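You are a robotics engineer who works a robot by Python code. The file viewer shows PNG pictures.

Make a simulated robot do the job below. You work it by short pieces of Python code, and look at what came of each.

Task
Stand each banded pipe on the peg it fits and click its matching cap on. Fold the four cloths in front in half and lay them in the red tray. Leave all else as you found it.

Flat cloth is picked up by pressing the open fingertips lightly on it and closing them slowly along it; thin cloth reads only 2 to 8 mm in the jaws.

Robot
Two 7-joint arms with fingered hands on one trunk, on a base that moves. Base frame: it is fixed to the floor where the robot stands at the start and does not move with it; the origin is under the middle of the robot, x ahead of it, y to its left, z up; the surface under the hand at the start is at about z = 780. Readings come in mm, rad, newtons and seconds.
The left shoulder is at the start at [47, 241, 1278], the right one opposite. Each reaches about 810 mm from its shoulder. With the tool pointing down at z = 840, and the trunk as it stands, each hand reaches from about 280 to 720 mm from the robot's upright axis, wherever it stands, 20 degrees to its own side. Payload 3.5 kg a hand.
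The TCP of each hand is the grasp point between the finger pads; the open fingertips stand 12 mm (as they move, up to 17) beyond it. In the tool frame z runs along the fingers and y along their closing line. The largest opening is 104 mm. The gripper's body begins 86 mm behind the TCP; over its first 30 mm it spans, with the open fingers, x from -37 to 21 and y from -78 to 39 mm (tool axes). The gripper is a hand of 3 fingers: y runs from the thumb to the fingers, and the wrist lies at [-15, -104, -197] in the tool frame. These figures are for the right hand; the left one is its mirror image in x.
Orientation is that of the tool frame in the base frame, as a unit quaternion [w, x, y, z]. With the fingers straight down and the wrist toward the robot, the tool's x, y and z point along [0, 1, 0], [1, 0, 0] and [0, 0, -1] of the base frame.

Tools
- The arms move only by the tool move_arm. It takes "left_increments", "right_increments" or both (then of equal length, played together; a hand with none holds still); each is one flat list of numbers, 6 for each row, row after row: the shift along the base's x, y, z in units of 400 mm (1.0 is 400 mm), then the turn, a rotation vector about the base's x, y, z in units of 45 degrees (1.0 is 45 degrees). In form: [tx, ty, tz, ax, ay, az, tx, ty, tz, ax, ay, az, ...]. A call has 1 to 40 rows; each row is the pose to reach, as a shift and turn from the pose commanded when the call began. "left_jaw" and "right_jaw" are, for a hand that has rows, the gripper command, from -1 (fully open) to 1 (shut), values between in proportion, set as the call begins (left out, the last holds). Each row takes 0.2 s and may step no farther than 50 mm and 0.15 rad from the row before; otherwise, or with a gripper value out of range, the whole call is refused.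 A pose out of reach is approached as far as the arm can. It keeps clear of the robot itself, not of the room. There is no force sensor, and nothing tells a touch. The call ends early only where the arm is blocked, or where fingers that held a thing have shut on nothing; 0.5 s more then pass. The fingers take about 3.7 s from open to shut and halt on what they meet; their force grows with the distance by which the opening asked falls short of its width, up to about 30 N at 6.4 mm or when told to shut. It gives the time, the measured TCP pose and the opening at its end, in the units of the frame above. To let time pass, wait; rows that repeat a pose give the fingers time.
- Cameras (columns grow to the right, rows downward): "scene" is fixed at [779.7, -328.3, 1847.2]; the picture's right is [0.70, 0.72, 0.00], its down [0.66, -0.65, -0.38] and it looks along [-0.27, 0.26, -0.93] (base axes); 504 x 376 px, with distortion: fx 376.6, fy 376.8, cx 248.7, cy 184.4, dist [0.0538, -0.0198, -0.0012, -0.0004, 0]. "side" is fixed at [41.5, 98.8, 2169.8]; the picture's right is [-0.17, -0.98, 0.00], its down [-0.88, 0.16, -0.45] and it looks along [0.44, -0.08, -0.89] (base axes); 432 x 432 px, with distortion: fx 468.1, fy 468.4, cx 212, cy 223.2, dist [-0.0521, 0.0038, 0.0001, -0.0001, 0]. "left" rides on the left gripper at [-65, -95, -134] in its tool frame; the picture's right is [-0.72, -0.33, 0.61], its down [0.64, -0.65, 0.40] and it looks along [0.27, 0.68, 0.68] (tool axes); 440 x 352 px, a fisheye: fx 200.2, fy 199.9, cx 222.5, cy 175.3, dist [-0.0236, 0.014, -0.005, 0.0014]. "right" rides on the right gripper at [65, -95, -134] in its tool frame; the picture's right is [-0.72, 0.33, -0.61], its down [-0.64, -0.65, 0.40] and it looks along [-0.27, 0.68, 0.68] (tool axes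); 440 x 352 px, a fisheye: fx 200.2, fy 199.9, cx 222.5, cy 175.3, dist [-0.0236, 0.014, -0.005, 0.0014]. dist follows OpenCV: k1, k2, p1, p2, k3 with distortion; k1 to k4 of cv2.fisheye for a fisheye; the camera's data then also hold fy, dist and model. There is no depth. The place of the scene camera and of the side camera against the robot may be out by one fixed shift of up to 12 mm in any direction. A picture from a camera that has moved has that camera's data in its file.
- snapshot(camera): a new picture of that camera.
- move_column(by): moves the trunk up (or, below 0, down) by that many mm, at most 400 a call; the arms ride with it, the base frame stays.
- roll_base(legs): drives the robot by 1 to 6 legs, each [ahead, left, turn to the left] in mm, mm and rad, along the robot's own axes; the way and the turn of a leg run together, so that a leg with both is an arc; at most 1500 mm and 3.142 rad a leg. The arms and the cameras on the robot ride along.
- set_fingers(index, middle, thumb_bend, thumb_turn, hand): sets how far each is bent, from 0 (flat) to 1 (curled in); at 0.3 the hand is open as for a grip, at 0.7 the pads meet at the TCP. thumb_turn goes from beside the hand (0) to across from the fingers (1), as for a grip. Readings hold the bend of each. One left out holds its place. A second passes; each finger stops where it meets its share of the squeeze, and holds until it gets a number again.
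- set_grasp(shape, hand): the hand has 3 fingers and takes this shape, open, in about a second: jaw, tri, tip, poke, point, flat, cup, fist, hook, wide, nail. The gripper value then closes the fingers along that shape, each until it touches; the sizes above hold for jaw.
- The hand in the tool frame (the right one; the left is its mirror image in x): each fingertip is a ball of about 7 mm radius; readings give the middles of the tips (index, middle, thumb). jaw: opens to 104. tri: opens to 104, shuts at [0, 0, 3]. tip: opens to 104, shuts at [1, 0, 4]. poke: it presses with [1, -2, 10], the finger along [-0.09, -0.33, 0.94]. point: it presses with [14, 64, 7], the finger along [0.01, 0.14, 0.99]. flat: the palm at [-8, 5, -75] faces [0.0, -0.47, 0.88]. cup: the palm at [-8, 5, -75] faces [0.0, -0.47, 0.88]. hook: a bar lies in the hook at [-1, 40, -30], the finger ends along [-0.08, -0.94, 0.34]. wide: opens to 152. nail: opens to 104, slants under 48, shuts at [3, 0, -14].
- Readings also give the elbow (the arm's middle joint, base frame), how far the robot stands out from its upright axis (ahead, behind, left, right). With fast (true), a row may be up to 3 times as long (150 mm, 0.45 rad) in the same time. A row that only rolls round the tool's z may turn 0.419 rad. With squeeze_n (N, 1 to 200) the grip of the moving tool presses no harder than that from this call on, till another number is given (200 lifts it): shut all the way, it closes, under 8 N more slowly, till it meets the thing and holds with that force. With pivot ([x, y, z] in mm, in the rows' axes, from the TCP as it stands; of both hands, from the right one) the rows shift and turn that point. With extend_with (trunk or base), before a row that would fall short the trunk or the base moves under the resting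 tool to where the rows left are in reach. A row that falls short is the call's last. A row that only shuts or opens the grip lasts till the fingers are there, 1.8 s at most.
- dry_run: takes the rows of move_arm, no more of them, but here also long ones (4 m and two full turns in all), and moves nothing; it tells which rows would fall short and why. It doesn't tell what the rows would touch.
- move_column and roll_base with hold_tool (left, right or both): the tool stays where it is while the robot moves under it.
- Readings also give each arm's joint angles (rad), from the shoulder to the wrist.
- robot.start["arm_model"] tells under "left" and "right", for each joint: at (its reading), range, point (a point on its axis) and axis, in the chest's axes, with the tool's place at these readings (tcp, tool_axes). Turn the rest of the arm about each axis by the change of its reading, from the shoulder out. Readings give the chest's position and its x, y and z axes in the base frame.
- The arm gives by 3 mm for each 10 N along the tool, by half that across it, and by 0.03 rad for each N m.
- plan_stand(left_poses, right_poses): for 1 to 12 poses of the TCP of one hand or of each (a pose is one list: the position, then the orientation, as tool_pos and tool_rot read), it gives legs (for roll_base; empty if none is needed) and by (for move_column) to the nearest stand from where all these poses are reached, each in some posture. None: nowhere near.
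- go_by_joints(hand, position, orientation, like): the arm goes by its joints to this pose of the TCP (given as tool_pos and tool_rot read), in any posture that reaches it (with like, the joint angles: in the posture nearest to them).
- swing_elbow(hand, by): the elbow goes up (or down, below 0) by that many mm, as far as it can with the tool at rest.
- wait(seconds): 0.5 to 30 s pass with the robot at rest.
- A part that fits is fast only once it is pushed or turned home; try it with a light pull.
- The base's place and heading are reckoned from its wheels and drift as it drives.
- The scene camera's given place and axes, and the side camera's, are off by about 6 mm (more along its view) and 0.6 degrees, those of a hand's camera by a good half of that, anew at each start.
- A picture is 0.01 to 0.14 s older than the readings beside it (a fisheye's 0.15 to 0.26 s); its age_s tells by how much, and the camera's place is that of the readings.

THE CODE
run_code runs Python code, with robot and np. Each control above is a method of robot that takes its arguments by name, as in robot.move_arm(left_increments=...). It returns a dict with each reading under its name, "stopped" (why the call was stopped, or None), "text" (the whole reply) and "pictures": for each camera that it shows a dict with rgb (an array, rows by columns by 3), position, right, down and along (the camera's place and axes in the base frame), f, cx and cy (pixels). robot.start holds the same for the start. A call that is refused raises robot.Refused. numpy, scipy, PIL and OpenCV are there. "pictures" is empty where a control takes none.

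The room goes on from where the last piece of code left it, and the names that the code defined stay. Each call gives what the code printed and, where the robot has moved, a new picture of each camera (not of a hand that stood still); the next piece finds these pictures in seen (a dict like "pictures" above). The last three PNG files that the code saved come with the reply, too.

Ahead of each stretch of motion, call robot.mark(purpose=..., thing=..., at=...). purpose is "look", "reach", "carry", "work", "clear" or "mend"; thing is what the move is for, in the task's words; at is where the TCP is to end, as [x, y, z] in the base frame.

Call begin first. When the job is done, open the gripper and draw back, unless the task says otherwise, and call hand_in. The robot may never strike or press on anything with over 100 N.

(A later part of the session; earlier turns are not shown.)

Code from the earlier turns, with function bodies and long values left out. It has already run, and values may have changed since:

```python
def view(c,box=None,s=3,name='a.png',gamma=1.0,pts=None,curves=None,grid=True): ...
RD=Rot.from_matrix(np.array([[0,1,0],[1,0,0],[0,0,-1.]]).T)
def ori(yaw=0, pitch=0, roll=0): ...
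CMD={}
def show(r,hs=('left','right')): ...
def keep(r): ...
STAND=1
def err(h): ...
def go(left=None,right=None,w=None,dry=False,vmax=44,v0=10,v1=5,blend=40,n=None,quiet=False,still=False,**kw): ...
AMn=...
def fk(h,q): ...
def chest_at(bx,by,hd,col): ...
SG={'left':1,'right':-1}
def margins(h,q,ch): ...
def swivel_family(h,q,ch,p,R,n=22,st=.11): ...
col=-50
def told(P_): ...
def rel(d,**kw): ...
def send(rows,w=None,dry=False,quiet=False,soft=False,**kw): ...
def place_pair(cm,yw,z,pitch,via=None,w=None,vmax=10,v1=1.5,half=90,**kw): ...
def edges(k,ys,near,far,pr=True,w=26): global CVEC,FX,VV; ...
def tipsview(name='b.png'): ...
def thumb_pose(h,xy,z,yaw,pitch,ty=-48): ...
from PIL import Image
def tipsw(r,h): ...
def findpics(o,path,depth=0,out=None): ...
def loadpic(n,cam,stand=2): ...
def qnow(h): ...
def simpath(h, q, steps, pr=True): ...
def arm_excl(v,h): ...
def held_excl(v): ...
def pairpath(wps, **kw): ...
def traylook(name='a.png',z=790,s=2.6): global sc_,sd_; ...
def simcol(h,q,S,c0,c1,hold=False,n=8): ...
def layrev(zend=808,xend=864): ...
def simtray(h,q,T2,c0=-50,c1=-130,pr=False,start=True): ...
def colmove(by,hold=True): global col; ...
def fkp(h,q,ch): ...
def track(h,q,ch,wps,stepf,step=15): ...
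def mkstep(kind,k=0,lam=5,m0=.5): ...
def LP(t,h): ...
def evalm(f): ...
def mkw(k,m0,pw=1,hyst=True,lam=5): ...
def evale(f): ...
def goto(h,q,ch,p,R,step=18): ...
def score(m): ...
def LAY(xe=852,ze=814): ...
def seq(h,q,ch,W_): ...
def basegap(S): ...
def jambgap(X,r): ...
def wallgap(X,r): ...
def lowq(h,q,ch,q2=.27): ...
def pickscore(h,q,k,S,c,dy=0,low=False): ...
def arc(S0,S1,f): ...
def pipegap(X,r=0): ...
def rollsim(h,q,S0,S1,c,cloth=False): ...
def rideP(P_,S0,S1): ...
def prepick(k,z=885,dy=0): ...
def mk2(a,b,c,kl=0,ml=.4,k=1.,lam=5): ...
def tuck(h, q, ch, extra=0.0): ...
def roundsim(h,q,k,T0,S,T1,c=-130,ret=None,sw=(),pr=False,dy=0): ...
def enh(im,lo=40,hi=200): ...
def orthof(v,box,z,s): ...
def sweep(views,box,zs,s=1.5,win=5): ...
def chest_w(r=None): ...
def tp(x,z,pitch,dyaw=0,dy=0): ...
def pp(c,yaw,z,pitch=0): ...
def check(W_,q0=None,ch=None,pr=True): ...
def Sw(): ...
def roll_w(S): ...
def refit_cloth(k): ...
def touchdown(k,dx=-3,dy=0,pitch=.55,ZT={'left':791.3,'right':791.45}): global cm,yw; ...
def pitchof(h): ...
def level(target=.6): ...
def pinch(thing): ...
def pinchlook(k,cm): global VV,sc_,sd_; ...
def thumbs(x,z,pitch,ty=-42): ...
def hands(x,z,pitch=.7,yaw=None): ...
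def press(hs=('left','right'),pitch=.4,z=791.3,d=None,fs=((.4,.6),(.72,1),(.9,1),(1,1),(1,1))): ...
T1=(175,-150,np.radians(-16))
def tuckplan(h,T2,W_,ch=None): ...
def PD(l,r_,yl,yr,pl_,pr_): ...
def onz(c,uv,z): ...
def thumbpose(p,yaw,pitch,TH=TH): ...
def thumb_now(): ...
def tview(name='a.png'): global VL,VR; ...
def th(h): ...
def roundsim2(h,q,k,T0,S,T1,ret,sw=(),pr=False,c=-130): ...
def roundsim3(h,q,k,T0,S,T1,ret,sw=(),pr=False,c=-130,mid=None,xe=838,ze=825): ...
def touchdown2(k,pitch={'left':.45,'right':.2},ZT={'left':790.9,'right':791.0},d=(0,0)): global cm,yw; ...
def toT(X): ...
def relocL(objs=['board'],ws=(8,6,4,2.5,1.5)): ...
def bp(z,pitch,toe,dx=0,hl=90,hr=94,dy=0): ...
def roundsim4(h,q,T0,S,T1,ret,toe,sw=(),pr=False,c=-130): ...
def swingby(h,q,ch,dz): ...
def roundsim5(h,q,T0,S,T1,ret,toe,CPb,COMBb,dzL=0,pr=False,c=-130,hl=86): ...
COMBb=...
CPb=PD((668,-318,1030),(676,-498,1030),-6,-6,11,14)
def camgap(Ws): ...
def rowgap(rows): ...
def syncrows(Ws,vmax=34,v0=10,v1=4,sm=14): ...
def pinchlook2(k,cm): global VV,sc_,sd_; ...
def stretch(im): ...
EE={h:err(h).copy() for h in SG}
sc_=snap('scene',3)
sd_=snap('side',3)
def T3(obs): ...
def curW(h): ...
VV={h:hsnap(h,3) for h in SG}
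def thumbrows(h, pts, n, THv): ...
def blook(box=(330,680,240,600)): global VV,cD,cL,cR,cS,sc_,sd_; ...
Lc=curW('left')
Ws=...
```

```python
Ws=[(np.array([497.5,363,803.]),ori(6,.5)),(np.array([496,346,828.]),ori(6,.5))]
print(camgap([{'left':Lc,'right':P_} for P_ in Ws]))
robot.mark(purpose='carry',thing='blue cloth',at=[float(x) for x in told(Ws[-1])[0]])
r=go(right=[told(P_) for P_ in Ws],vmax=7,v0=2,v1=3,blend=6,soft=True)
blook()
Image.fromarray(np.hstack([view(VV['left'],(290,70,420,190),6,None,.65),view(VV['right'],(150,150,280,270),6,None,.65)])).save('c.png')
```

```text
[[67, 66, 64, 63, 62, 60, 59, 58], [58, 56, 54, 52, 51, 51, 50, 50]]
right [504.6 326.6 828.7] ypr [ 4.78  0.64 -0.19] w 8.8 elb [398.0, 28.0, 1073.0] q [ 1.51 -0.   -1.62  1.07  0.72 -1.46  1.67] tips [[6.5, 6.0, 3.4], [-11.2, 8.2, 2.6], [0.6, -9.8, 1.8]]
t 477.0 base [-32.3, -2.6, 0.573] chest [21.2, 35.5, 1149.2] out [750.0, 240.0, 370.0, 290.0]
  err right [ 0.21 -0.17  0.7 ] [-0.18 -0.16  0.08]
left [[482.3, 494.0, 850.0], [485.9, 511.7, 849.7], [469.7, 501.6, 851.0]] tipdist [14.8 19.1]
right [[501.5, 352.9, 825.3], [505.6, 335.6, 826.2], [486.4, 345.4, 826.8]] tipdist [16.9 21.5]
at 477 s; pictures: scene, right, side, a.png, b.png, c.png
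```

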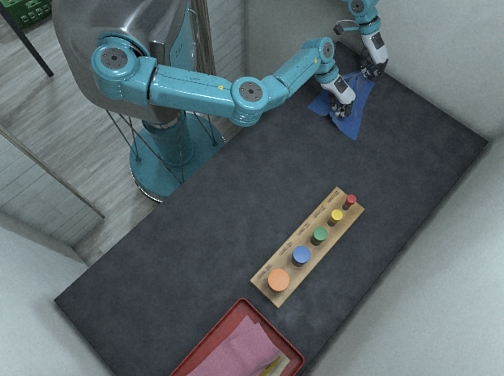

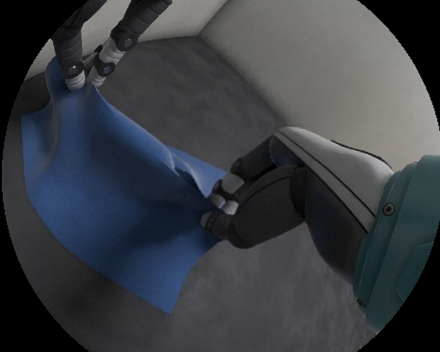

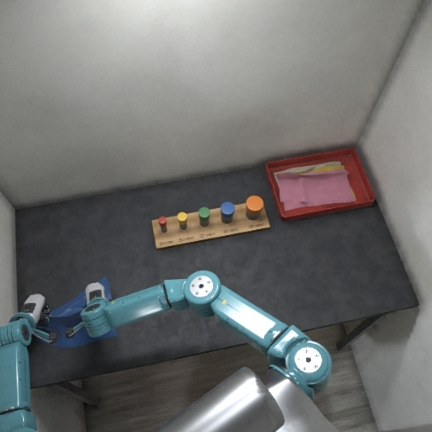

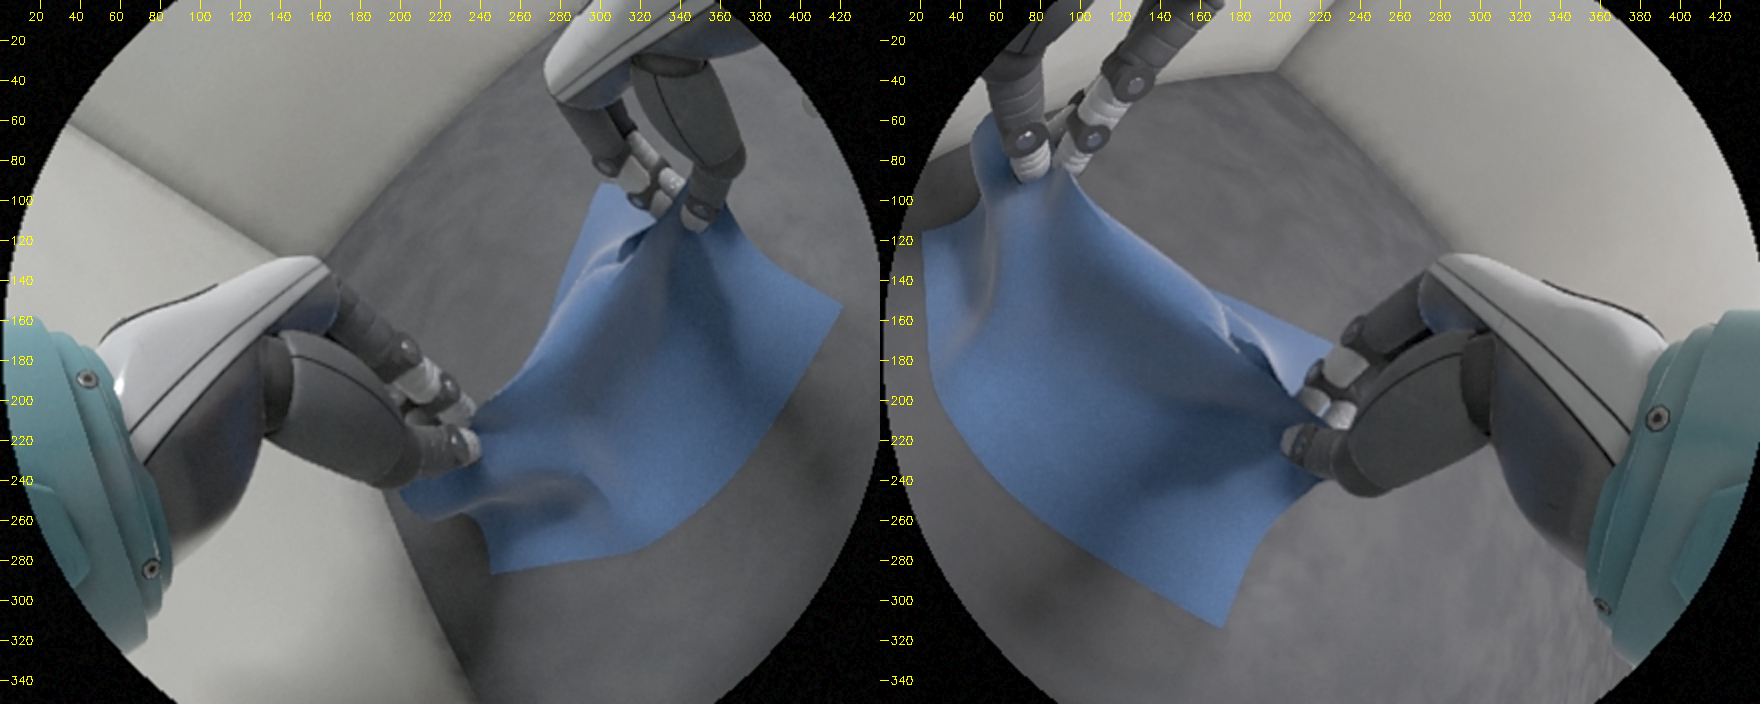

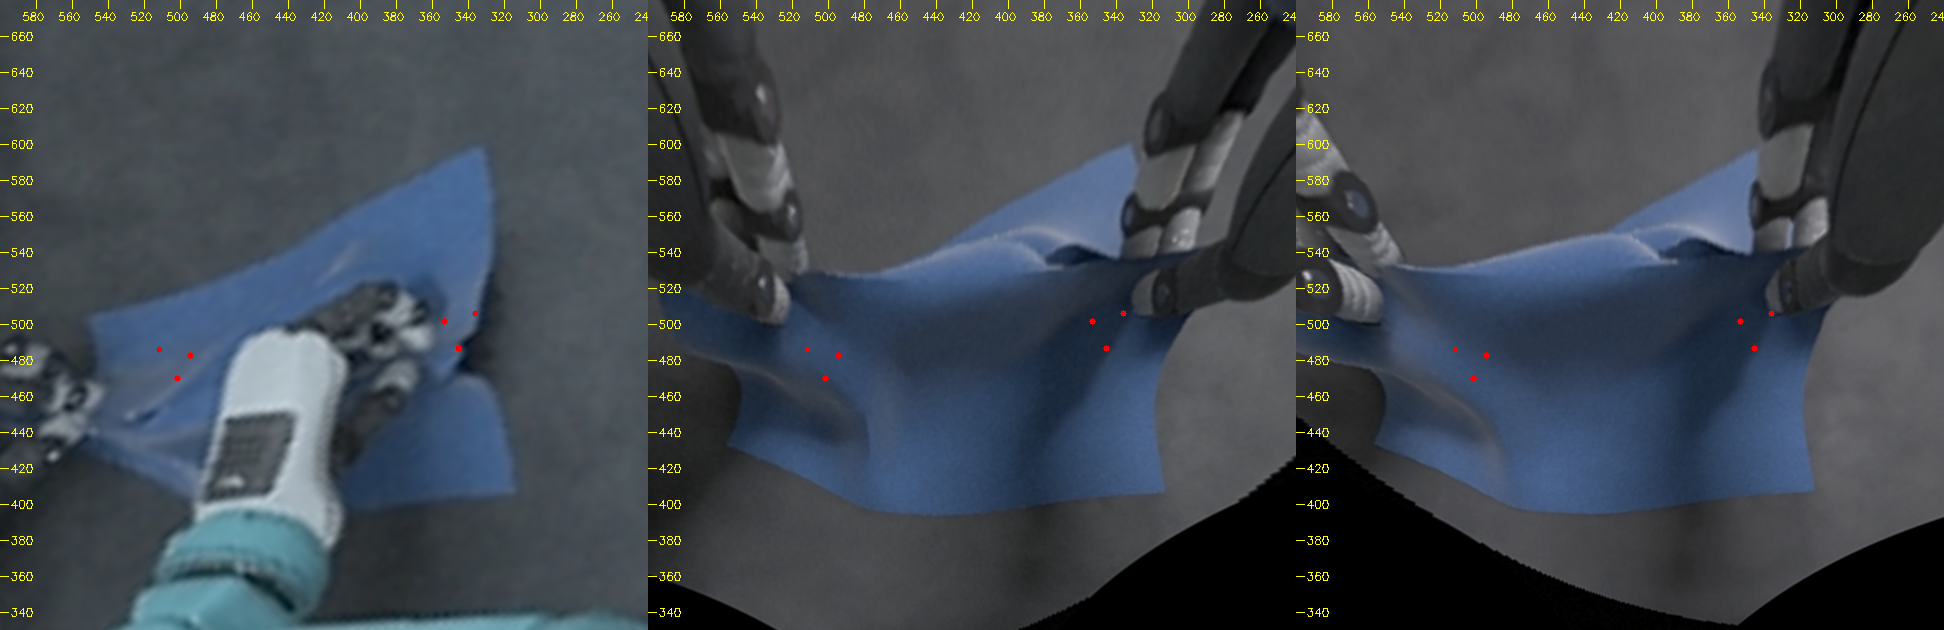

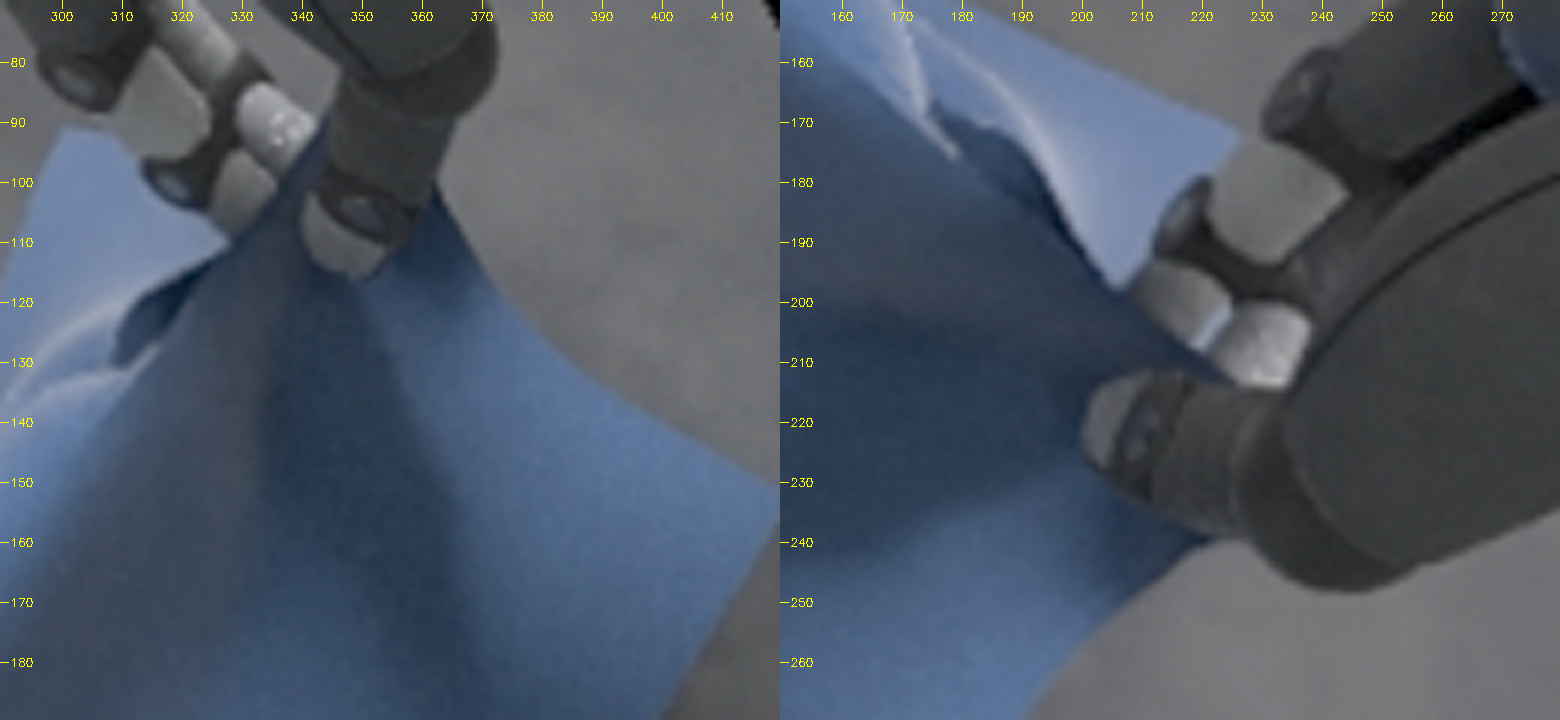

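```python
def pd(P_):
    o=[]
    for h in SG:
        e=(P_[h][1]*RD.inv()).as_euler('ZYX',degrees=True);o.append((P_[h][0].round().tolist(),round(e[0],1),round(-e[1],1),round(e[2],1)))
    return o
print(pd(CPb))
for P_ in COMBb: print(pd(P_))
print(T1,col,Sw())
```

```text
[([668.0, -318.0, 1030.0], np.float64(-6.0), np.float64(11.0), np.float64(0.0)), ([676.0, -498.0, 1030.0], np.float64(-6.0), np.float64(14.0), np.float64(0.0))]
[([662.0, -318.0, 925.0], np.float64(-5.0), np.float64(8.0), np.float64(-0.0)), ([678.0, -498.0, 925.0], np.float64(-5.0), np.float64(8.0), np.float64(-0.0))]
[([695.0, -318.0, 903.0], np.float64(-4.0), np.float64(8.0), np.float64(0.0)), ([700.0, -499.0, 903.0], np.float64(-3.0), np.float64(9.0), np.float64(0.0))]
[([737.0, -318.0, 888.0], np.float64(-1.0), np.float64(9.0), np.float64(-0.0)), ([737.0, -499.0, 888.0], np.float64(-1.0), np.float64(10.0), np.float64(0.0))]
[([790.0, -318.0, 864.0], np.float64(0.0), np.float64(11.0), np.float64(0.0)), ([790.0, -499.0, 864.0], np.float64(0.0), np.float64(11.0), np.float64(0.0))]
[([826.0, -318.0, 846.0], np.float64(0.0), np.float64(12.0), np.float64(0.0)), ([826.0, -499.0, 846.0], np.float64(0.0), np.float64(12.0), np.float64(0.0))]
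(175, -150, np.float64(-0.2792526803190927)) -130 (-33.0988224663577, 4.568846402063539, 0.5949940716357076)
at 477 s; pictures: none, as the robot has not moved
```

```python
def PD2(l,r_,yl,yr,pl_,pr_,rl=0,rr=0): return {'left':(np.array(l,float),ori(yl,pl_,rl)),'right':(np.array(r_,float),ori(yr,pr_,rr))}
CPb=PD2((670,-328,1030),(676,-490,1030),-13,-6,11,14,-4)
COMBb=[PD2((664,-328,915),(676,-490,915),-13,-5,8,8,-4),PD2((695,-328,895),(700,-490,895),-12,-3,8,9,-4),PD2((737,-328,880),(737,-490,880),-10,-1,9,10,-3),PD2((790,-328,860),(790,-490,860),-9,0,11,11,-3),PD2((820,-328,846),(820,-490,846),-9,0,12,12,-3)]
CPn=rideP(CPb,T1,Sw());print(pd(CPn))
L1=PD2((484,492,872),(496,331,868),-8,5,1.5,1.5,-1)
L2=PD2((480,452,930),(514,294,930),3,15,4,5,-2)
Ws=[L1,L2,CPn]
rows=syncrows(Ws,vmax=22,v0=5,v1=4);print(rowgap(rows),len(rows['left']))
print([round(np.linalg.norm(CMD['left'][0]+rows['left'][i,:3]-CMD['right'][0]-rows['right'][i,:3])) for i in range(len(rows['left']))])
w_,qq=check(Ws)
ch=chest_w()
for h in SG:
    q=qq[h]
    if h=='right':
        q2=tuck(h,q,ch);print('swing',(ch[1]@(fk(h,q2)[2][3]-fk(h,q)[2][3])).round(0));q=q2
    s_=rollsim(h,q,Sw(),T1,col,True);print(h,'roll',round(s_[0]),{k:round(float(v),2) for k,v in s_[1].items()})
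    for P_ in COMBb:
        q,s,m=goto(h,q,chest_at(*T1,col),*P_[h]);print('   lay',round(s),{k:round(float(v),2) for k,v in m.items()})
```

```text
[([421.0, 270.0, 1030.0], np.float64(37.1), np.float64(11.0), np.float64(-4.0)), ([549.0, 171.0, 1030.0], np.float64(44.1), np.float64(14.0), np.float64(0.0))]
[52, 56, 58, 58, 59, 58, 56, 53, 51, 50, 50, 51, 52, 54, 57, 59, 61] 17
[158, 160, 161, 161, 161, 161, 158, 156, 154, 152, 152, 152, 154, 155, 158, 161, 162]
  chk left 20 {'wall': 24.99, 'body': 198.04, 'joint': 0.72, 'q2': 0.32, 'q4': 0.82, 'ez': 254.9} q [ 2.01  0.17 -1.65  1.84  0.97 -1.55  1.77]
  chk right 49 {'wall': 240.13, 'body': 157.43, 'joint': 0.45, 'q2': 0.05, 'q4': 1.18, 'ez': 240.54} q [ 1.81  0.95 -1.47  2.05  0.93 -1.18  1.05]
left roll 29 {'wall': 399.14, 'body': 117.25, 'joint': 0.46, 'q2': 0.17, 'q4': 1.84, 'ez': 377.87, 'pipe': 33.69, 'hand': 307.73, 'base': 206.04}
   lay 75 {'wall': 289.49, 'body': 127.63, 'joint': 0.55, 'q2': 0.15, 'q4': 1.84, 'ez': 315.47}
   lay 76 {'wall': 287.31, 'body': 139.41, 'joint': 0.56, 'q2': 0.16, 'q4': 1.77, 'ez': 307.49}
   lay 72 {'wall': 277.7, 'body': 158.5, 'joint': 0.54, 'q2': 0.14, 'q4': 1.57, 'ez': 293.75}
   lay 66 {'wall': 274.64, 'body': 166.82, 'joint': 0.51, 'q2': 0.11, 'q4': 1.36, 'ez': 277.82}
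   lay 59 {'wall': 274.07, 'body': 163.51, 'joint': 0.49, 'q2': 0.08, 'q4': 1.21, 'ez': 266.05}
swing [ -31.   86. -168.]
right roll -50 {'wall': -45.07, 'body': 185.88, 'joint': 0.3, 'q2': 0.52, 'q4': 2.06, 'ez': 148.93, 'pipe': 213.88, 'hand': 60.09, 'base': 194.68}
   lay -50 {'wall': -44.79, 'body': 190.13, 'joint': 0.36, 'q2': 0.54, 'q4': 2.05, 'ez': 135.67}
   lay -35 {'wall': -30.2, 'body': 196.92, 'joint': 0.63, 'q2': 0.52, 'q4': 1.86, 'ez': 103.29}
   lay -28 {'wall': -22.61, 'body': 198.37, 'joint': 0.71, 'q2': 0.48, 'q4': 1.75, 'ez': 105.16}
   lay -13 {'wall': -8.16, 'body': 189.84, 'joint': 0.81, 'q2': 0.4, 'q4': 1.54, 'ez': 111.08}
   lay 14 {'wall': 18.93, 'body': 176.27, 'joint': 0.68, 'q2': 0.28, 'q4': 1.19, 'ez': 126.92}
at 477 s; pictures: none, as the robot has not moved
```

```python
def scan(h,q0,ch,W_,n=22):
    p,R=fkp(h,q0,ch);e0=ch[0]+ch[1]@fk(h,q0)[2][3]
    for q in sorted(swivel_family(h,q0,ch,p,R.as_matrix(),n=n,st=.08),key=lambda q:-q[1]):
        if q[1]>q0[1]+.01: continue
        e=ch[0]+ch[1]@fk(h,q)[2][3];s1=rollsim(h,q,Sw(),T1,col,True);qq_,s2=seq(h,q,chest_at(*T1,col),W_)
        print(q.round(2),(e-e0).round(0),round(s1[0]),round(s2),'wall',round(s1[1]['wall']),'body',round(s1[1]['body']),'jt',round(s1[1]['joint'],2),'ez',round(s1[1]['ez']))
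scan('right',qq['right'],ch,COMBb)
```

```text
[ 1.9   0.95 -1.58  2.05  0.94 -1.13  1.09] [-2. -2. 15.] -127 -126 wall -122 body 192 jt 0.46 ez 332
[ 1.86  0.95 -1.53  2.05  0.93 -1.16  1.07] [-1. -1.  8.] -127 -127 wall -122 body 192 jt 0.46 ez 324
[ 1.95  0.95 -1.64  2.05  0.95 -1.11  1.11] [-3. -2. 23.] -126 -126 wall -121 body 192 jt 0.46 ez 339
[ 1.81  0.95 -1.47  2.05  0.93 -1.18  1.05] [-0. -0.  0.] -127 -126 wall -122 body 192 jt 0.46 ez 317
[ 2.    0.94 -1.7   2.05  0.96 -1.09  1.13] [-4. -2. 31.] -125 -125 wall -120 body 192 jt 0.46 ez 347
[ 1.76  0.94 -1.41  2.05  0.92 -1.2   1.03] [ 1.  1. -8.] -127 -126 wall -122 body 192 jt 0.46 ez 309
[ 2.04  0.94 -1.75  2.05  0.96 -1.06  1.15] [-5. -2. 38.] -124 -124 wall -119 body 191 jt 0.46 ez 355
[ 1.72  0.94 -1.36  2.05  0.91 -1.23  1.01] [  1.   2. -15.] -126 -126 wall -121 body 192 jt 0.46 ez 301
[ 2.09  0.93 -1.81  2.05  0.97 -1.04  1.17] [-7. -2. 46.] -123 -123 wall -118 body 191 jt 0.46 ez 363
[ 1.67  0.93 -1.3   2.05  0.9  -1.25  0.99] [  1.   4. -23.] -126 -125 wall -121 body 192 jt 0.46 ez 293
[ 2.14  0.93 -1.87  2.05  0.97 -1.01  1.19] [-8. -2. 54.] -121 -121 wall -116 body 191 jt 0.46 ez 370
[ 1.63  0.92 -1.24  2.05  0.89 -1.28  0.97] [  1.   6. -31.] -125 -124 wall -120 body 192 jt 0.46 ez 285
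[ 2.18  0.92 -1.92  2.05  0.98 -0.99  1.21] [-10.  -1.  62.] -120 -120 wall -115 body 190 jt 0.46 ez 378
[ 1.58  0.91 -1.19  2.05  0.88 -1.3   0.95] [  1.   8. -39.] -123 -122 wall -118 body 192 jt 0.46 ez 277
[ 2.23  0.91 -1.98  2.05  0.98 -0.96  1.23] [-12.  -0.  70.] -117 -117 wall -112 body 190 jt 0.46 ez 386
[ 1.54  0.9  -1.13  2.05  0.87 -1.32  0.93] [  1.  10. -47.] -122 -121 wall -117 body 192 jt 0.46 ez 269
[ 2.27  0.89 -2.03  2.05  0.99 -0.93  1.25] [-15.   1.  78.] -115 -115 wall -110 body 190 jt 0.46 ez 394
[ 1.49  0.89 -1.08  2.05  0.85 -1.35  0.91] [  1.  13. -55.] -120 -119 wall -115 body 192 jt 0.46 ez 261
[ 2.31  0.88 -2.09  2.05  0.99 -0.9   1.28] [-17.   2.  86.] -112 -112 wall -107 body 189 jt 0.46 ez 403
[ 1.45  0.87 -1.02  2.05  0.84 -1.37  0.89] [  0.  16. -64.] -117 -116 wall -112 body 192 jt 0.46 ez 253
[ 2.36  0.86 -2.14  2.05  0.99 -0.88  1.3 ] [-20.   4.  95.] -109 -109 wall -104 body 189 jt 0.42 ez 411
[ 1.41  0.85 -0.97  2.05  0.83 -1.4   0.86] [ -1.  19. -72.] -115 -114 wall -110 body 192 jt 0.46 ez 244
[ 2.4   0.84 -2.2   2.05  1.   -0.85  1.32] [-23.   6. 103.] -105 -107 wall -100 body 188 jt 0.37 ez 420
[ 1.37  0.83 -0.92  2.05  0.81 -1.43  0.84] [ -2.  23. -81.] -112 -110 wall -107 body 192 jt 0.46 ez 236
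[ 2.44  0.82 -2.25  2.05  1.   -0.82  1.35] [-26.   9. 112.] -101 -105 wall -96 body 188 jt 0.32 ez 428
[ 1.33  0.81 -0.86  2.05  0.8  -1.45  0.81] [ -3.  27. -90.] -108 -107 wall -103 body 191 jt 0.46 ez 227
[ 2.48  0.8  -2.3   2.05  1.   -0.79  1.38] [-30.  11. 120.] -97 -103 wall -92 body 187 jt 0.27 ez 437
[ 1.29  0.79 -0.81  2.05  0.78 -1.48  0.79] [ -5.  32. -98.] -104 -103 wall -99 body 191 jt 0.46 ez 218
[ 2.51  0.78 -2.35  2.05  1.   -0.75  1.41] [-34.  15. 129.] -91 -101 wall -86 body 186 jt 0.22 ez 445
[ 1.25  0.76 -0.76  2.05  0.76 -1.51  0.76] [  -7.   37. -107.] -99 -98 wall -94 body 191 jt 0.46 ez 209
[ 2.55  0.75 -2.4   2.05  0.99 -0.72  1.44] [-38.  18. 138.] -86 -100 wall -81 body 185 jt 0.17 ez 454
[ 1.22  0.73 -0.71  2.05  0.74 -1.53  0.73] [  -9.   42. -116.] -94 -93 wall -89 body 190 jt 0.46 ez 201
[ 2.58  0.72 -2.45  2.05  0.99 -0.69  1.47] [-42.  22. 146.] -80 -98 wall -75 body 184 jt 0.12 ez 463
[ 1.19  0.7  -0.67  2.05  0.72 -1.56  0.7 ] [ -12.   48. -125.] -89 -87 wall -84 body 190 jt 0.45 ez 192
[ 2.61  0.69 -2.49  2.05  0.98 -0.65  1.51] [-47.  27. 155.] -74 -97 wall -69 body 184 jt 0.07 ez 471
[ 1.16  0.67 -0.62  2.05  0.7  -1.59  0.67] [ -15.   54. -133.] -82 -81 wall -77 body 189 jt 0.42 ez 183
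[ 2.64  0.66 -2.54  2.05  0.97 -0.62  1.55] [-52.  32. 163.] -67 -95 wall -62 body 183 jt 0.03 ez 479
[ 1.13  0.64 -0.57  2.05  0.67 -1.62  0.63] [ -18.   61. -142.] -76 -74 wall -71 body 188 jt 0.39 ez 175
[ 1.1   0.6  -0.53  2.05  0.65 -1.64  0.6 ] [ -22.   68. -150.] -68 -67 wall -63 body 188 jt 0.36 ez 166
[ 1.08  0.57 -0.49  2.06  0.62 -1.67  0.56] [ -25.   76. -158.] -61 -60 wall -56 body 187 jt 0.34 ez 158
[ 1.05  0.53 -0.45  2.06  0.59 -1.7   0.52] [ -30.   84. -166.] -52 -52 wall -47 body 186 jt 0.31 ez 151
[ 1.03  0.49 -0.41  2.06  0.56 -1.72  0.49] [ -34.   92. -173.] -43 -43 wall -38 body 185 jt 0.29 ez 144
[ 1.02  0.45 -0.37  2.06  0.53 -1.74  0.45] [ -39.  101. -180.] -34 -35 wall -29 body 184 jt 0.26 ez 137
at 477 s; pictures: none, as the robot has not moved
```

```python
def scan(h,q0,ch,W_,n=34,qmax=.5):
    p,R=fkp(h,q0,ch);e0=ch[0]+ch[1]@fk(h,q0)[2][3]
    for q in sorted(swivel_family(h,q0,ch,p,R.as_matrix(),n=n,st=.08),key=lambda q:-q[1]):
        if q[1]>qmax or q[2]<q0[2]: continue
        e=ch[0]+ch[1]@fk(h,q)[2][3];s1=rollsim(h,q,Sw(),T1,col,True);qq_,s2=seq(h,q,chest_at(*T1,col),W_)
        print(q.round(2),(e-e0).round(0),round(s1[0]),round(s2),'wall',round(s1[1]['wall']),'body',round(s1[1]['body']),'jt',round(s1[1]['joint'],2),'ez',round(s1[1]['ez']))
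scan('right',qq['right'],ch,COMBb);print(AMn['right']['rg'].round(2).tolist())
```

```text
[ 1.03  0.49 -0.41  2.06  0.56 -1.72  0.49] [ -34.   92. -173.] -43 -43 wall -38 body 185 jt 0.29 ez 144
[ 1.02  0.45 -0.37  2.06  0.53 -1.74  0.45] [ -39.  101. -180.] -34 -35 wall -29 body 184 jt 0.26 ez 137
[ 1.    0.41 -0.33  2.06  0.5  -1.77  0.4 ] [ -45.  110. -186.] -25 -25 wall -20 body 183 jt 0.24 ez 130
[ 0.99  0.37 -0.3   2.06  0.47 -1.79  0.36] [ -50.  119. -192.] -15 -15 wall -10 body 182 jt 0.22 ez 125
[ 0.97  0.33 -0.27  2.06  0.43 -1.81  0.32] [ -56.  128. -197.] -4 -5 wall 1 body 179 jt 0.2 ez 119
[ 0.96  0.29 -0.23  2.06  0.4  -1.83  0.28] [ -62.  138. -202.] 6 5 wall 11 body 176 jt 0.18 ez 115
[ 0.95  0.25 -0.2   2.06  0.36 -1.84  0.23] [ -68.  147. -206.] 17 16 wall 22 body 170 jt 0.16 ez 111
[ 0.94  0.2  -0.17  2.06  0.33 -1.86  0.19] [ -74.  157. -209.] 28 27 wall 33 body 163 jt 0.15 ez 107
[ 0.94  0.16 -0.14  2.06  0.29 -1.87  0.14] [ -80.  167. -212.] 31 30 wall 348 body 155 jt 0.13 ez 104
[ 0.93  0.12 -0.11  2.06  0.25 -1.89  0.1 ] [ -87.  177. -214.] 27 30 wall 348 body 147 jt 0.12 ez 102
[ 0.93  0.08 -0.08  2.06  0.21 -1.9   0.05] [ -94.  186. -216.] 24 30 wall 348 body 140 jt 0.11 ez 101
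[ 0.92  0.04 -0.05  2.06  0.17 -1.91  0.  ] [-100.  196. -217.] 22 30 wall 348 body 132 jt 0.1 ez 100
[ 0.92 -0.01 -0.02  2.06  0.13 -1.91 -0.04] [-107.  206. -217.] 20 30 wall 348 body 125 jt 0.1 ez 99
[ 0.92 -0.05  0.01  2.06  0.09 -1.92 -0.09] [-114.  215. -217.] 18 30 wall 348 body 118 jt 0.09 ez 99
[[-1.15, 2.97], [-0.4, 2.57], [-2.57, 2.57], [0.03, 2.51], [-2.86, 2.86], [-2.01, 2.01], [-3.0, 3.0]]
at 477 s; pictures: none, as the robot has not moved
```

```python
robot.mark(purpose='carry',thing='blue cloth',at=[float(x) for x in told(CPn['right'])[0]])
rows=syncrows(Ws,vmax=20,v0=4,v1=4)
r=send(rows,soft=True)
blook()
Image.fromarray(np.hstack([view(sc_,(240,0,420,140),5,None,.7),view(sd_,(60,240,240,380),5,None,.7)])).save('b.png')
```

```text
left [ 426.6  252.6 1029.9] ypr [35.91 10.93 -3.98] w 0.0 elb [142.0, 427.0, 1215.0] q [ 1.98  0.17 -1.62  1.84  0.96 -1.57  1.76] tips [[-6.8, 2.2, 3.3], [11.1, 4.5, 3.6], [-0.1, -10.9, 2.2]]
right [ 552.4  150.4 1030.6] ypr [42.79 14.22  0.19] w 8.8 elb [459.0, -240.0, 1158.0] q [ 1.79  0.95 -1.45  2.06  0.92 -1.18  1.05] tips [[6.5, 6.0, 3.4], [-11.2, 8.2, 2.6], [0.6, -9.8, 1.8]]
t 481.2 base [-32.3, -2.6, 0.573] chest [21.1, 35.5, 1149.6] out [620.0, 240.0, 320.0, 530.0]
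  err left [-1.11  0.05 -0.1 ] [-0.03  0.07  0.12]
  err right [-1.14  0.06  0.6 ] [ 0.28 -0.03  0.04]
left [[426.3, 266.1, 1027.5], [417.5, 281.9, 1026.5], [411.9, 263.7, 1025.7]] tipdist [14.8 19.1]
right [[548.2, 180.1, 1028.8], [561.9, 168.7, 1030.1], [541.1, 164.9, 1026.5]] tipdist [16.9 21.5]
at 481 s; pictures: scene, right, left, side, a.png, b.png
```

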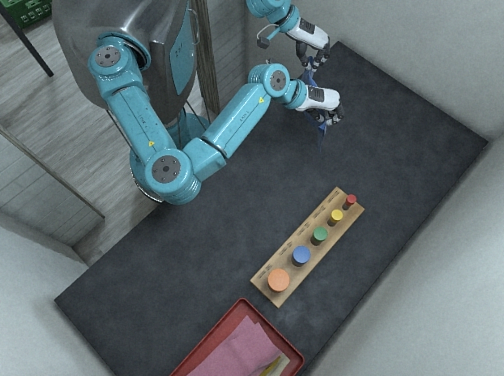

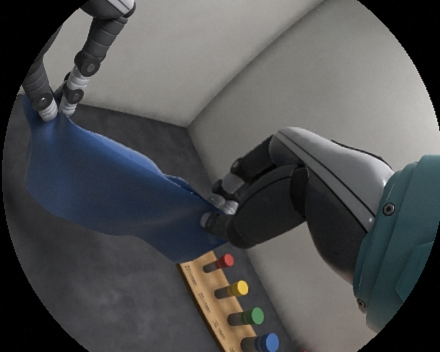

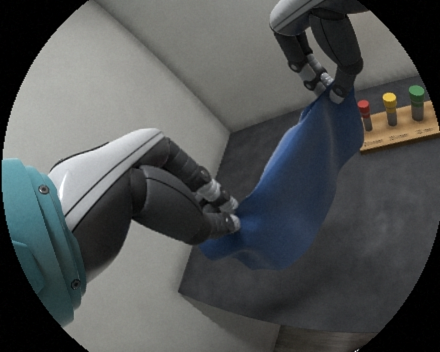

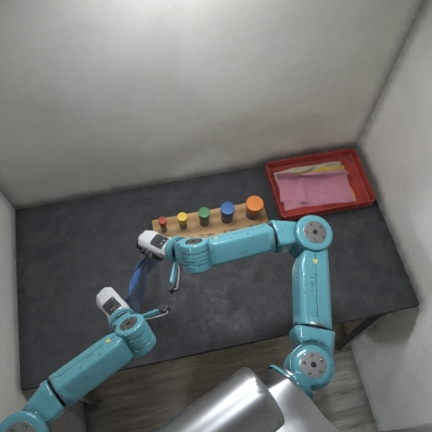

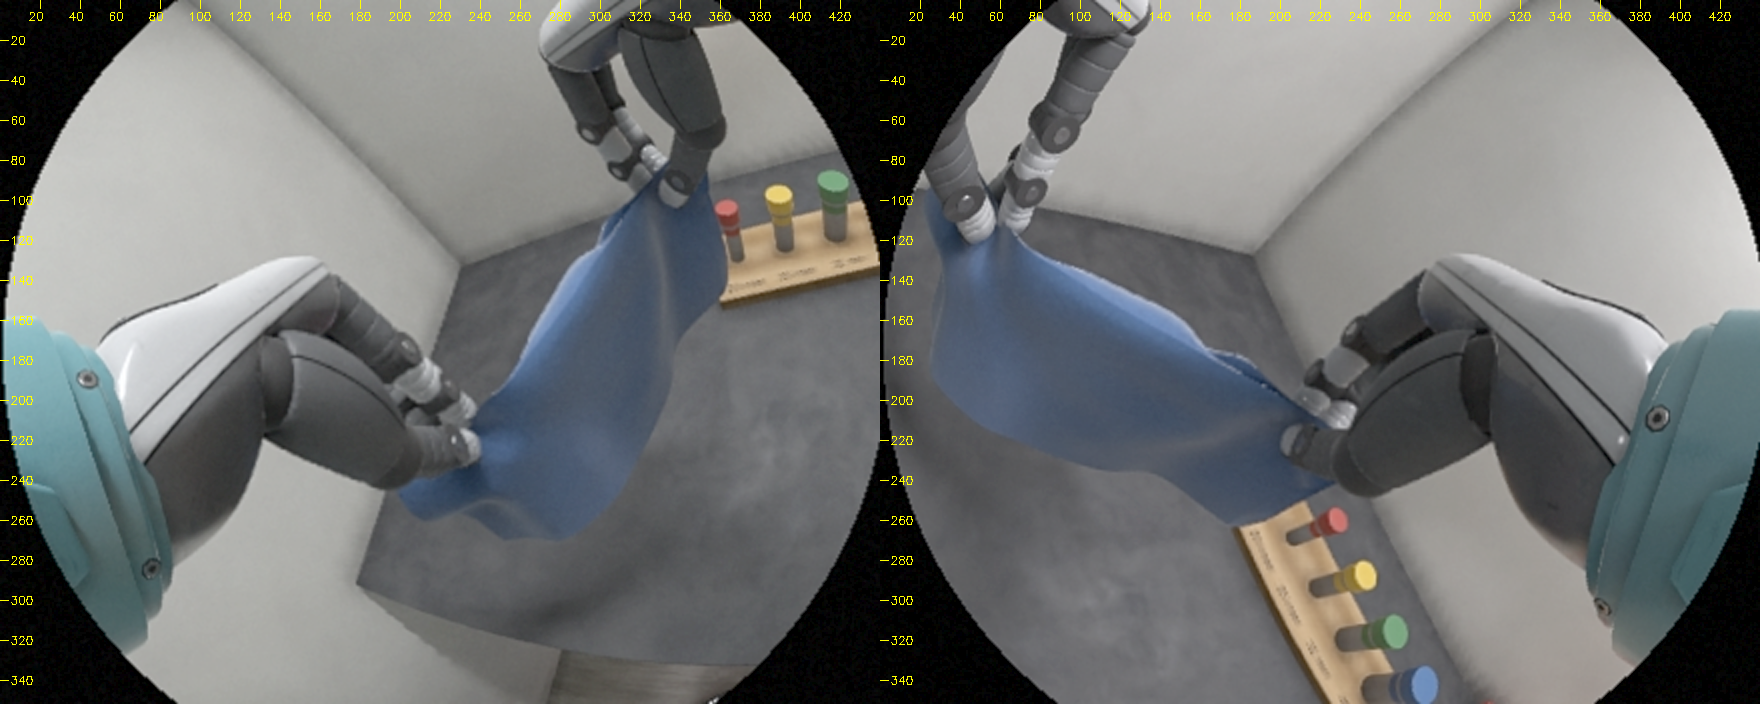

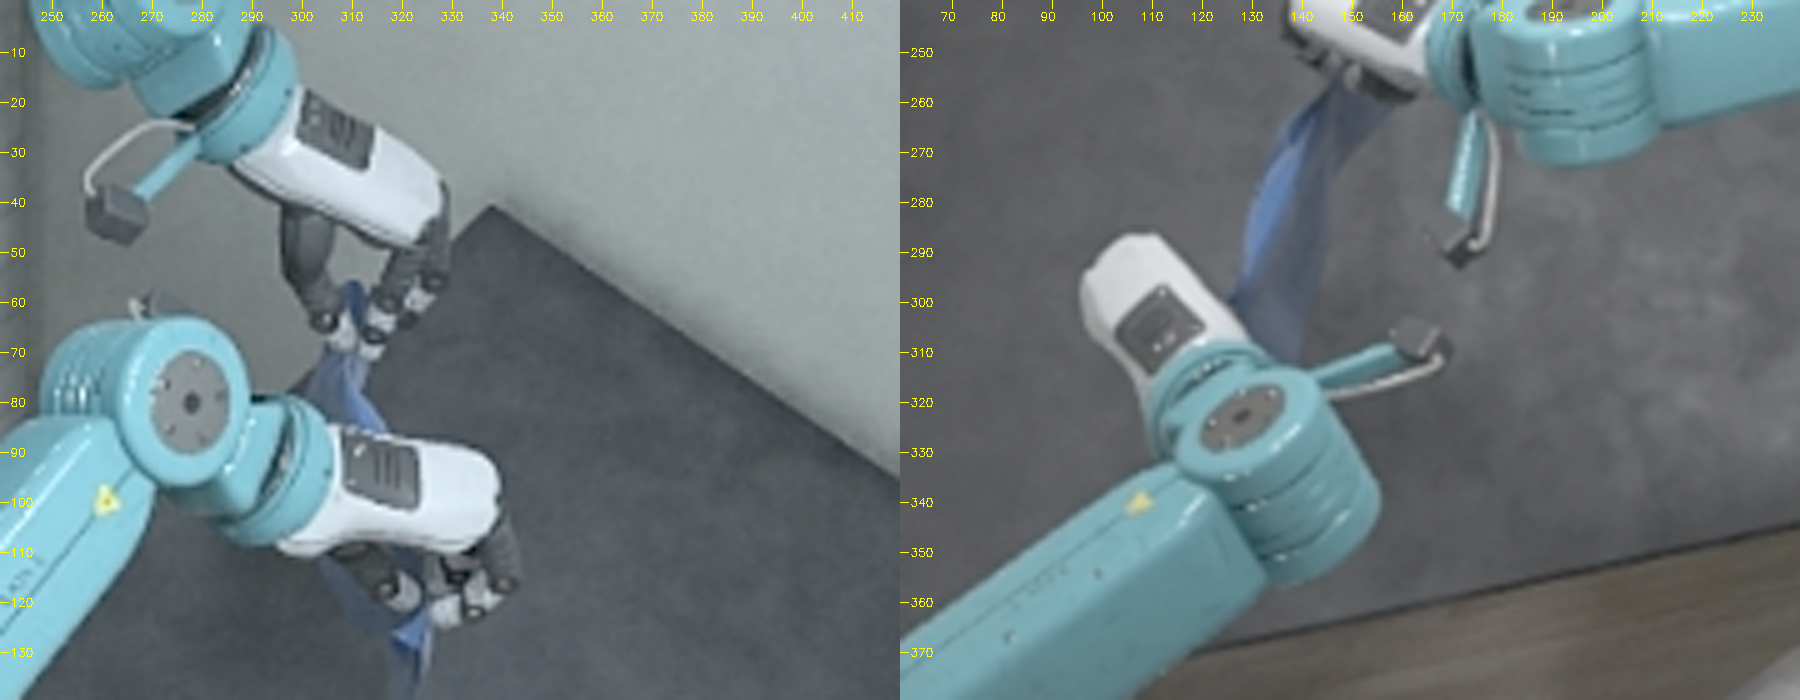

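```python
scan('right',qnow('right'),chest_w(),COMBb,qmax=.36)
robot.mark(purpose='carry',thing='blue cloth',at=[float(x) for x in CMD['right'][0]])
r=keep(robot.swing_elbow(hand='right',by=-205));show(r,('right',));print(r['stopped'],[l for l in r['text'].split('\n')][:3]);print(err('right'))
for h in SG:
    s_=rollsim(h,qnow(h),Sw(),T1,col,True);print(h,round(s_[0]),{k:round(float(v),2) for k,v in s_[1].items()},seq(h,qnow(h),chest_at(*T1,col),COMBb)[1])
```

```text
[ 0.98  0.36 -0.29  2.06  0.46 -1.79  0.35] [ -52.  122. -191.] -11 -12 wall -6 body 181 jt 0.21 ez 122
[ 0.96  0.32 -0.25  2.06  0.43 -1.81  0.31] [ -58.  131. -196.] -1 -2 wall 4 body 178 jt 0.19 ez 117
[ 0.95  0.27 -0.22  2.06  0.39 -1.83  0.27] [ -64.  141. -201.] 10 9 wall 15 body 174 jt 0.18 ez 112
[ 0.94  0.23 -0.19  2.06  0.35 -1.85  0.22] [ -70.  150. -205.] 20 20 wall 25 body 167 jt 0.16 ez 109
[ 0.94  0.19 -0.16  2.06  0.32 -1.86  0.18] [ -77.  160. -208.] 31 29 wall 262 body 160 jt 0.14 ez 105
[ 0.93  0.15 -0.13  2.06  0.28 -1.88  0.13] [ -83.  170. -211.] 30 30 wall 348 body 152 jt 0.13 ez 103
[ 0.93  0.11 -0.1   2.06  0.24 -1.89  0.09] [ -90.  180. -213.] 27 30 wall 348 body 144 jt 0.12 ez 101
[ 0.92  0.06 -0.07  2.06  0.2  -1.9   0.04] [ -96.  190. -214.] 24 30 wall 348 body 137 jt 0.11 ez 99
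[ 0.92  0.02 -0.04  2.06  0.16 -1.91 -0.01] [-103.  199. -215.] 21 30 wall 348 body 129 jt 0.1 ez 98
[ 0.92 -0.02 -0.01  2.06  0.13 -1.91 -0.06] [-110.  209. -215.] 19 30 wall 348 body 122 jt 0.09 ez 98
[ 0.92 -0.06  0.02  2.06  0.09 -1.92 -0.1 ] [-117.  219. -215.] 18 30 wall 348 body 116 jt 0.09 ez 99
right [ 552.8  151.  1029.8] ypr [42.82 14.05 -0.01] w 8.6 elb [402.0, -104.0, 960.0] q [ 0.96  0.3  -0.24  2.06  0.41 -1.82  0.29] tips [[6.5, 6.0, 3.4], [-11.2, 8.2, 2.6], [0.6, -9.8, 1.8]]
t 483.2 base [-32.3, -2.6, 0.573] chest [21.1, 36.0, 1149.3] out [620.0, 240.0, 320.0, 390.0]
None ['time_s: 483.2', 'left_tool_pos: [427.0, 253.0, 1030.0]', 'left_tool_rot: [0.074, 0.455, 0.885, 0.069]']
[-0.74  0.66 -0.2 ]
left 28 {'wall': 399.09, 'body': 117.3, 'joint': 0.45, 'q2': 0.17, 'q4': 1.84, 'ez': 374.6, 'pipe': 33.42, 'hand': 308.01, 'base': 206.04} 59.38299400884857
right 3 {'wall': 7.62, 'body': 176.76, 'joint': 0.19, 'q2': 0.3, 'q4': 2.06, 'ez': 115.85, 'pipe': 213.5, 'hand': 60.52, 'base': 194.68} 1.8562949361928958
at 483 s; pictures: scene, side
```

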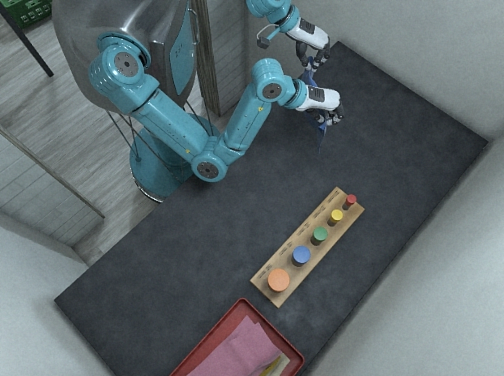

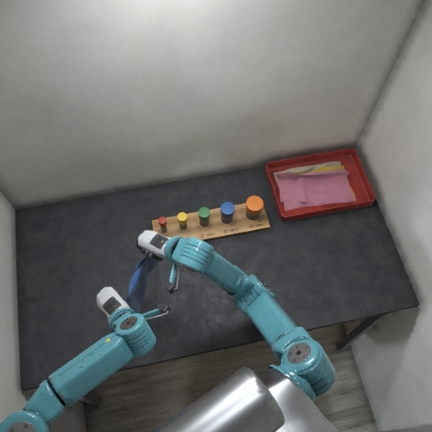

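```python
r=keep(robot.swing_elbow(hand='right',by=-15));show(r,('right',));print(r['stopped']);print(err('right'))
for h in SG:
    s_=rollsim(h,qnow(h),Sw(),T1,col,True);print(h,round(s_[0]),{k:round(float(v),2) for k,v in s_[1].items()},seq(h,qnow(h),chest_at(*T1,col),COMBb)[1])
print(margins('right',qnow('right'),chest_at(*T1,col)))
```

```text
right [ 553.3  150.6 1030.1] ypr [42.84 14.14 -0.22] w 8.6 elb [382.0, -71.0, 949.0] q [ 0.94  0.16 -0.14  2.06  0.28 -1.87  0.14] tips [[6.5, 6.0, 3.4], [-11.2, 8.2, 2.6], [0.6, -9.8, 1.8]]
t 484.3 base [-32.3, -2.6, 0.573] chest [21.2, 35.8, 1149.5] out [620.0, 240.0, 320.0, 340.0]
None
[-0.24  0.26  0.1 ]
left 27 {'wall': 399.09, 'body': 117.37, 'joint': 0.45, 'q2': 0.17, 'q4': 1.84, 'ez': 373.99, 'pipe': 32.49, 'hand': 307.93, 'base': 206.04} 59.409207654743476
right 31 {'wall': 177.08, 'body': 154.34, 'joint': 0.13, 'q2': 0.16, 'q4': 2.06, 'ez': 103.97, 'pipe': 35.78, 'hand': 266.14, 'base': 210.6} 29.729975926932212
{'wall': np.float64(44.15752266608162), 'body': np.float64(154.34152303512082), 'joint': np.float64(0.13413000000000008), 'q2': np.float64(0.161), 'q4': np.float64(2.058), 'ez': np.float64(103.97466127589337)}
at 484 s; pictures: scene, side
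```

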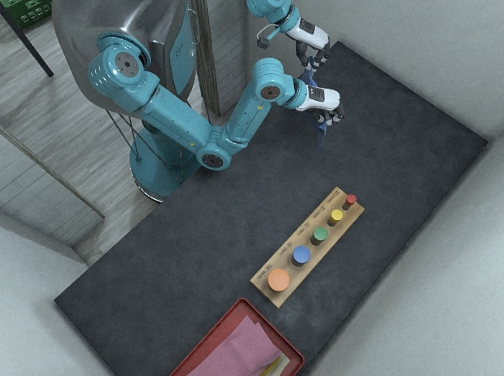

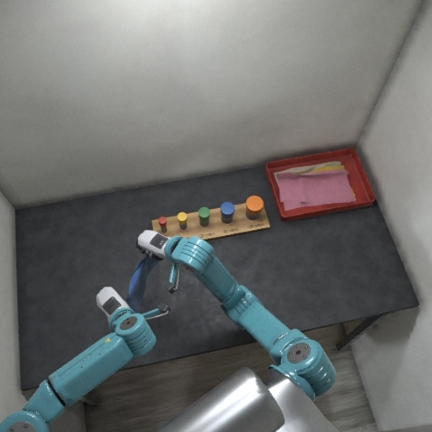

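```python
robot.mark(purpose='carry',thing='blue cloth',at=[float(x) for x in CPb['right'][0]])
r=roll_w(T1)
print(STAND,Sw())
```

```text
leg [ 187.11 -191.4    -0.87]
left [ 673.5 -329.7 1030.1] ypr [-11.62  10.85  -3.97] w 0.0 elb [608.0, -2.0, 1219.0] q [ 2.    0.17 -1.63  1.84  0.97 -1.56  1.77] tips [[-6.8, 2.2, 3.3], [11.1, 4.5, 3.6], [-0.1, -10.9, 2.2]]
right [ 683.6 -491.5 1030.6] ypr [-4.61 14.07 -0.33] w 8.8 elb [404.0, -516.0, 949.0] q [ 0.94  0.16 -0.14  2.06  0.28 -1.87  0.14] tips [[6.5, 6.0, 3.4], [-11.2, 8.2, 2.6], [0.2, -9.6, 1.1]]
t 487.2 base [176.5, -164.5, -0.254] chest [239.1, -177.4, 1149.6] out [620.0, 240.0, 320.0, 340.0]
10 (179.3126548322056, -152.56299095702147, -0.23312013073843263)
at 487 s; pictures: scene, right, left, side
```

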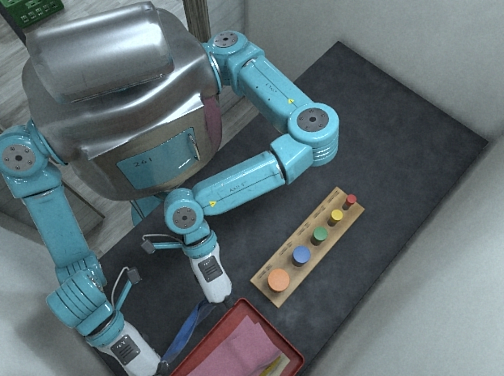

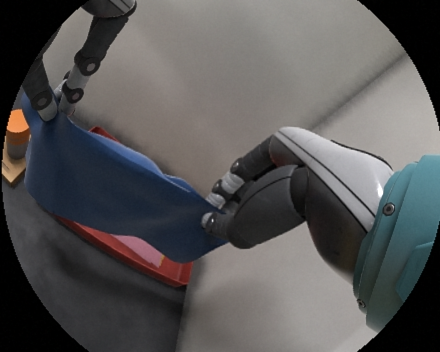

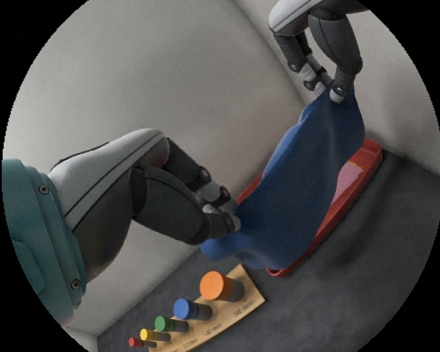

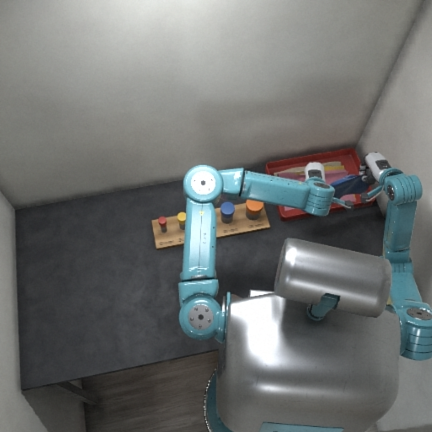

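```python
v=relocL();print(Sw())
for h in SG: print(h,curW(h)[0].round(1),margins(h,qnow(h),chest_w()))
blook()
Image.fromarray(np.hstack([view(sc_,(140,270,280,376),7,None,.65),view(sd_,(290,130,430,236),7,None,.65)])).save('b.png')
Image.fromarray(np.hstack([view(VV['left'],(180,70,400,290),4,None,.6),view(VV['right'],(10,70,240,290),4,None,.6)])).save('a.png')
```

```text
median res px [0.02]
median res px [0.04]
drift [ 0.32 18.09  8.51] [0.67 0.61 0.  ]
(178.24307294675762, -150.8576641565758, -0.2472471074303532)
left [ 676.6 -311.8 1030.1] {'wall': np.float64(303.1497551344589), 'body': np.float64(117.29958237478667), 'joint': np.float64(0.44813000000000014), 'q2': np.float64(0.169), 'q4': np.float64(1.84), 'ez': np.float64(374.3307307095581)}
right [ 688.1 -473.5 1030.6] {'wall': np.float64(53.515166164787686), 'body': np.float64(154.48534877971815), 'joint': np.float64(0.13413000000000008), 'q2': np.float64(0.162), 'q4': np.float64(2.058), 'ez': np.float64(103.95400209619925)}
left [[677.9, -319.2, 1027.7], [683.9, -302.2, 1026.7], [666.5, -310.1, 1025.9]] tipdist [14.8 19.1]
right [[695.2, -467.5, 1028.7], [695.8, -485.3, 1030.1], [679.1, -472.7, 1027.2]] tipdist [17.  21.2]
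at 488 s; pictures: b.png, a.png
```

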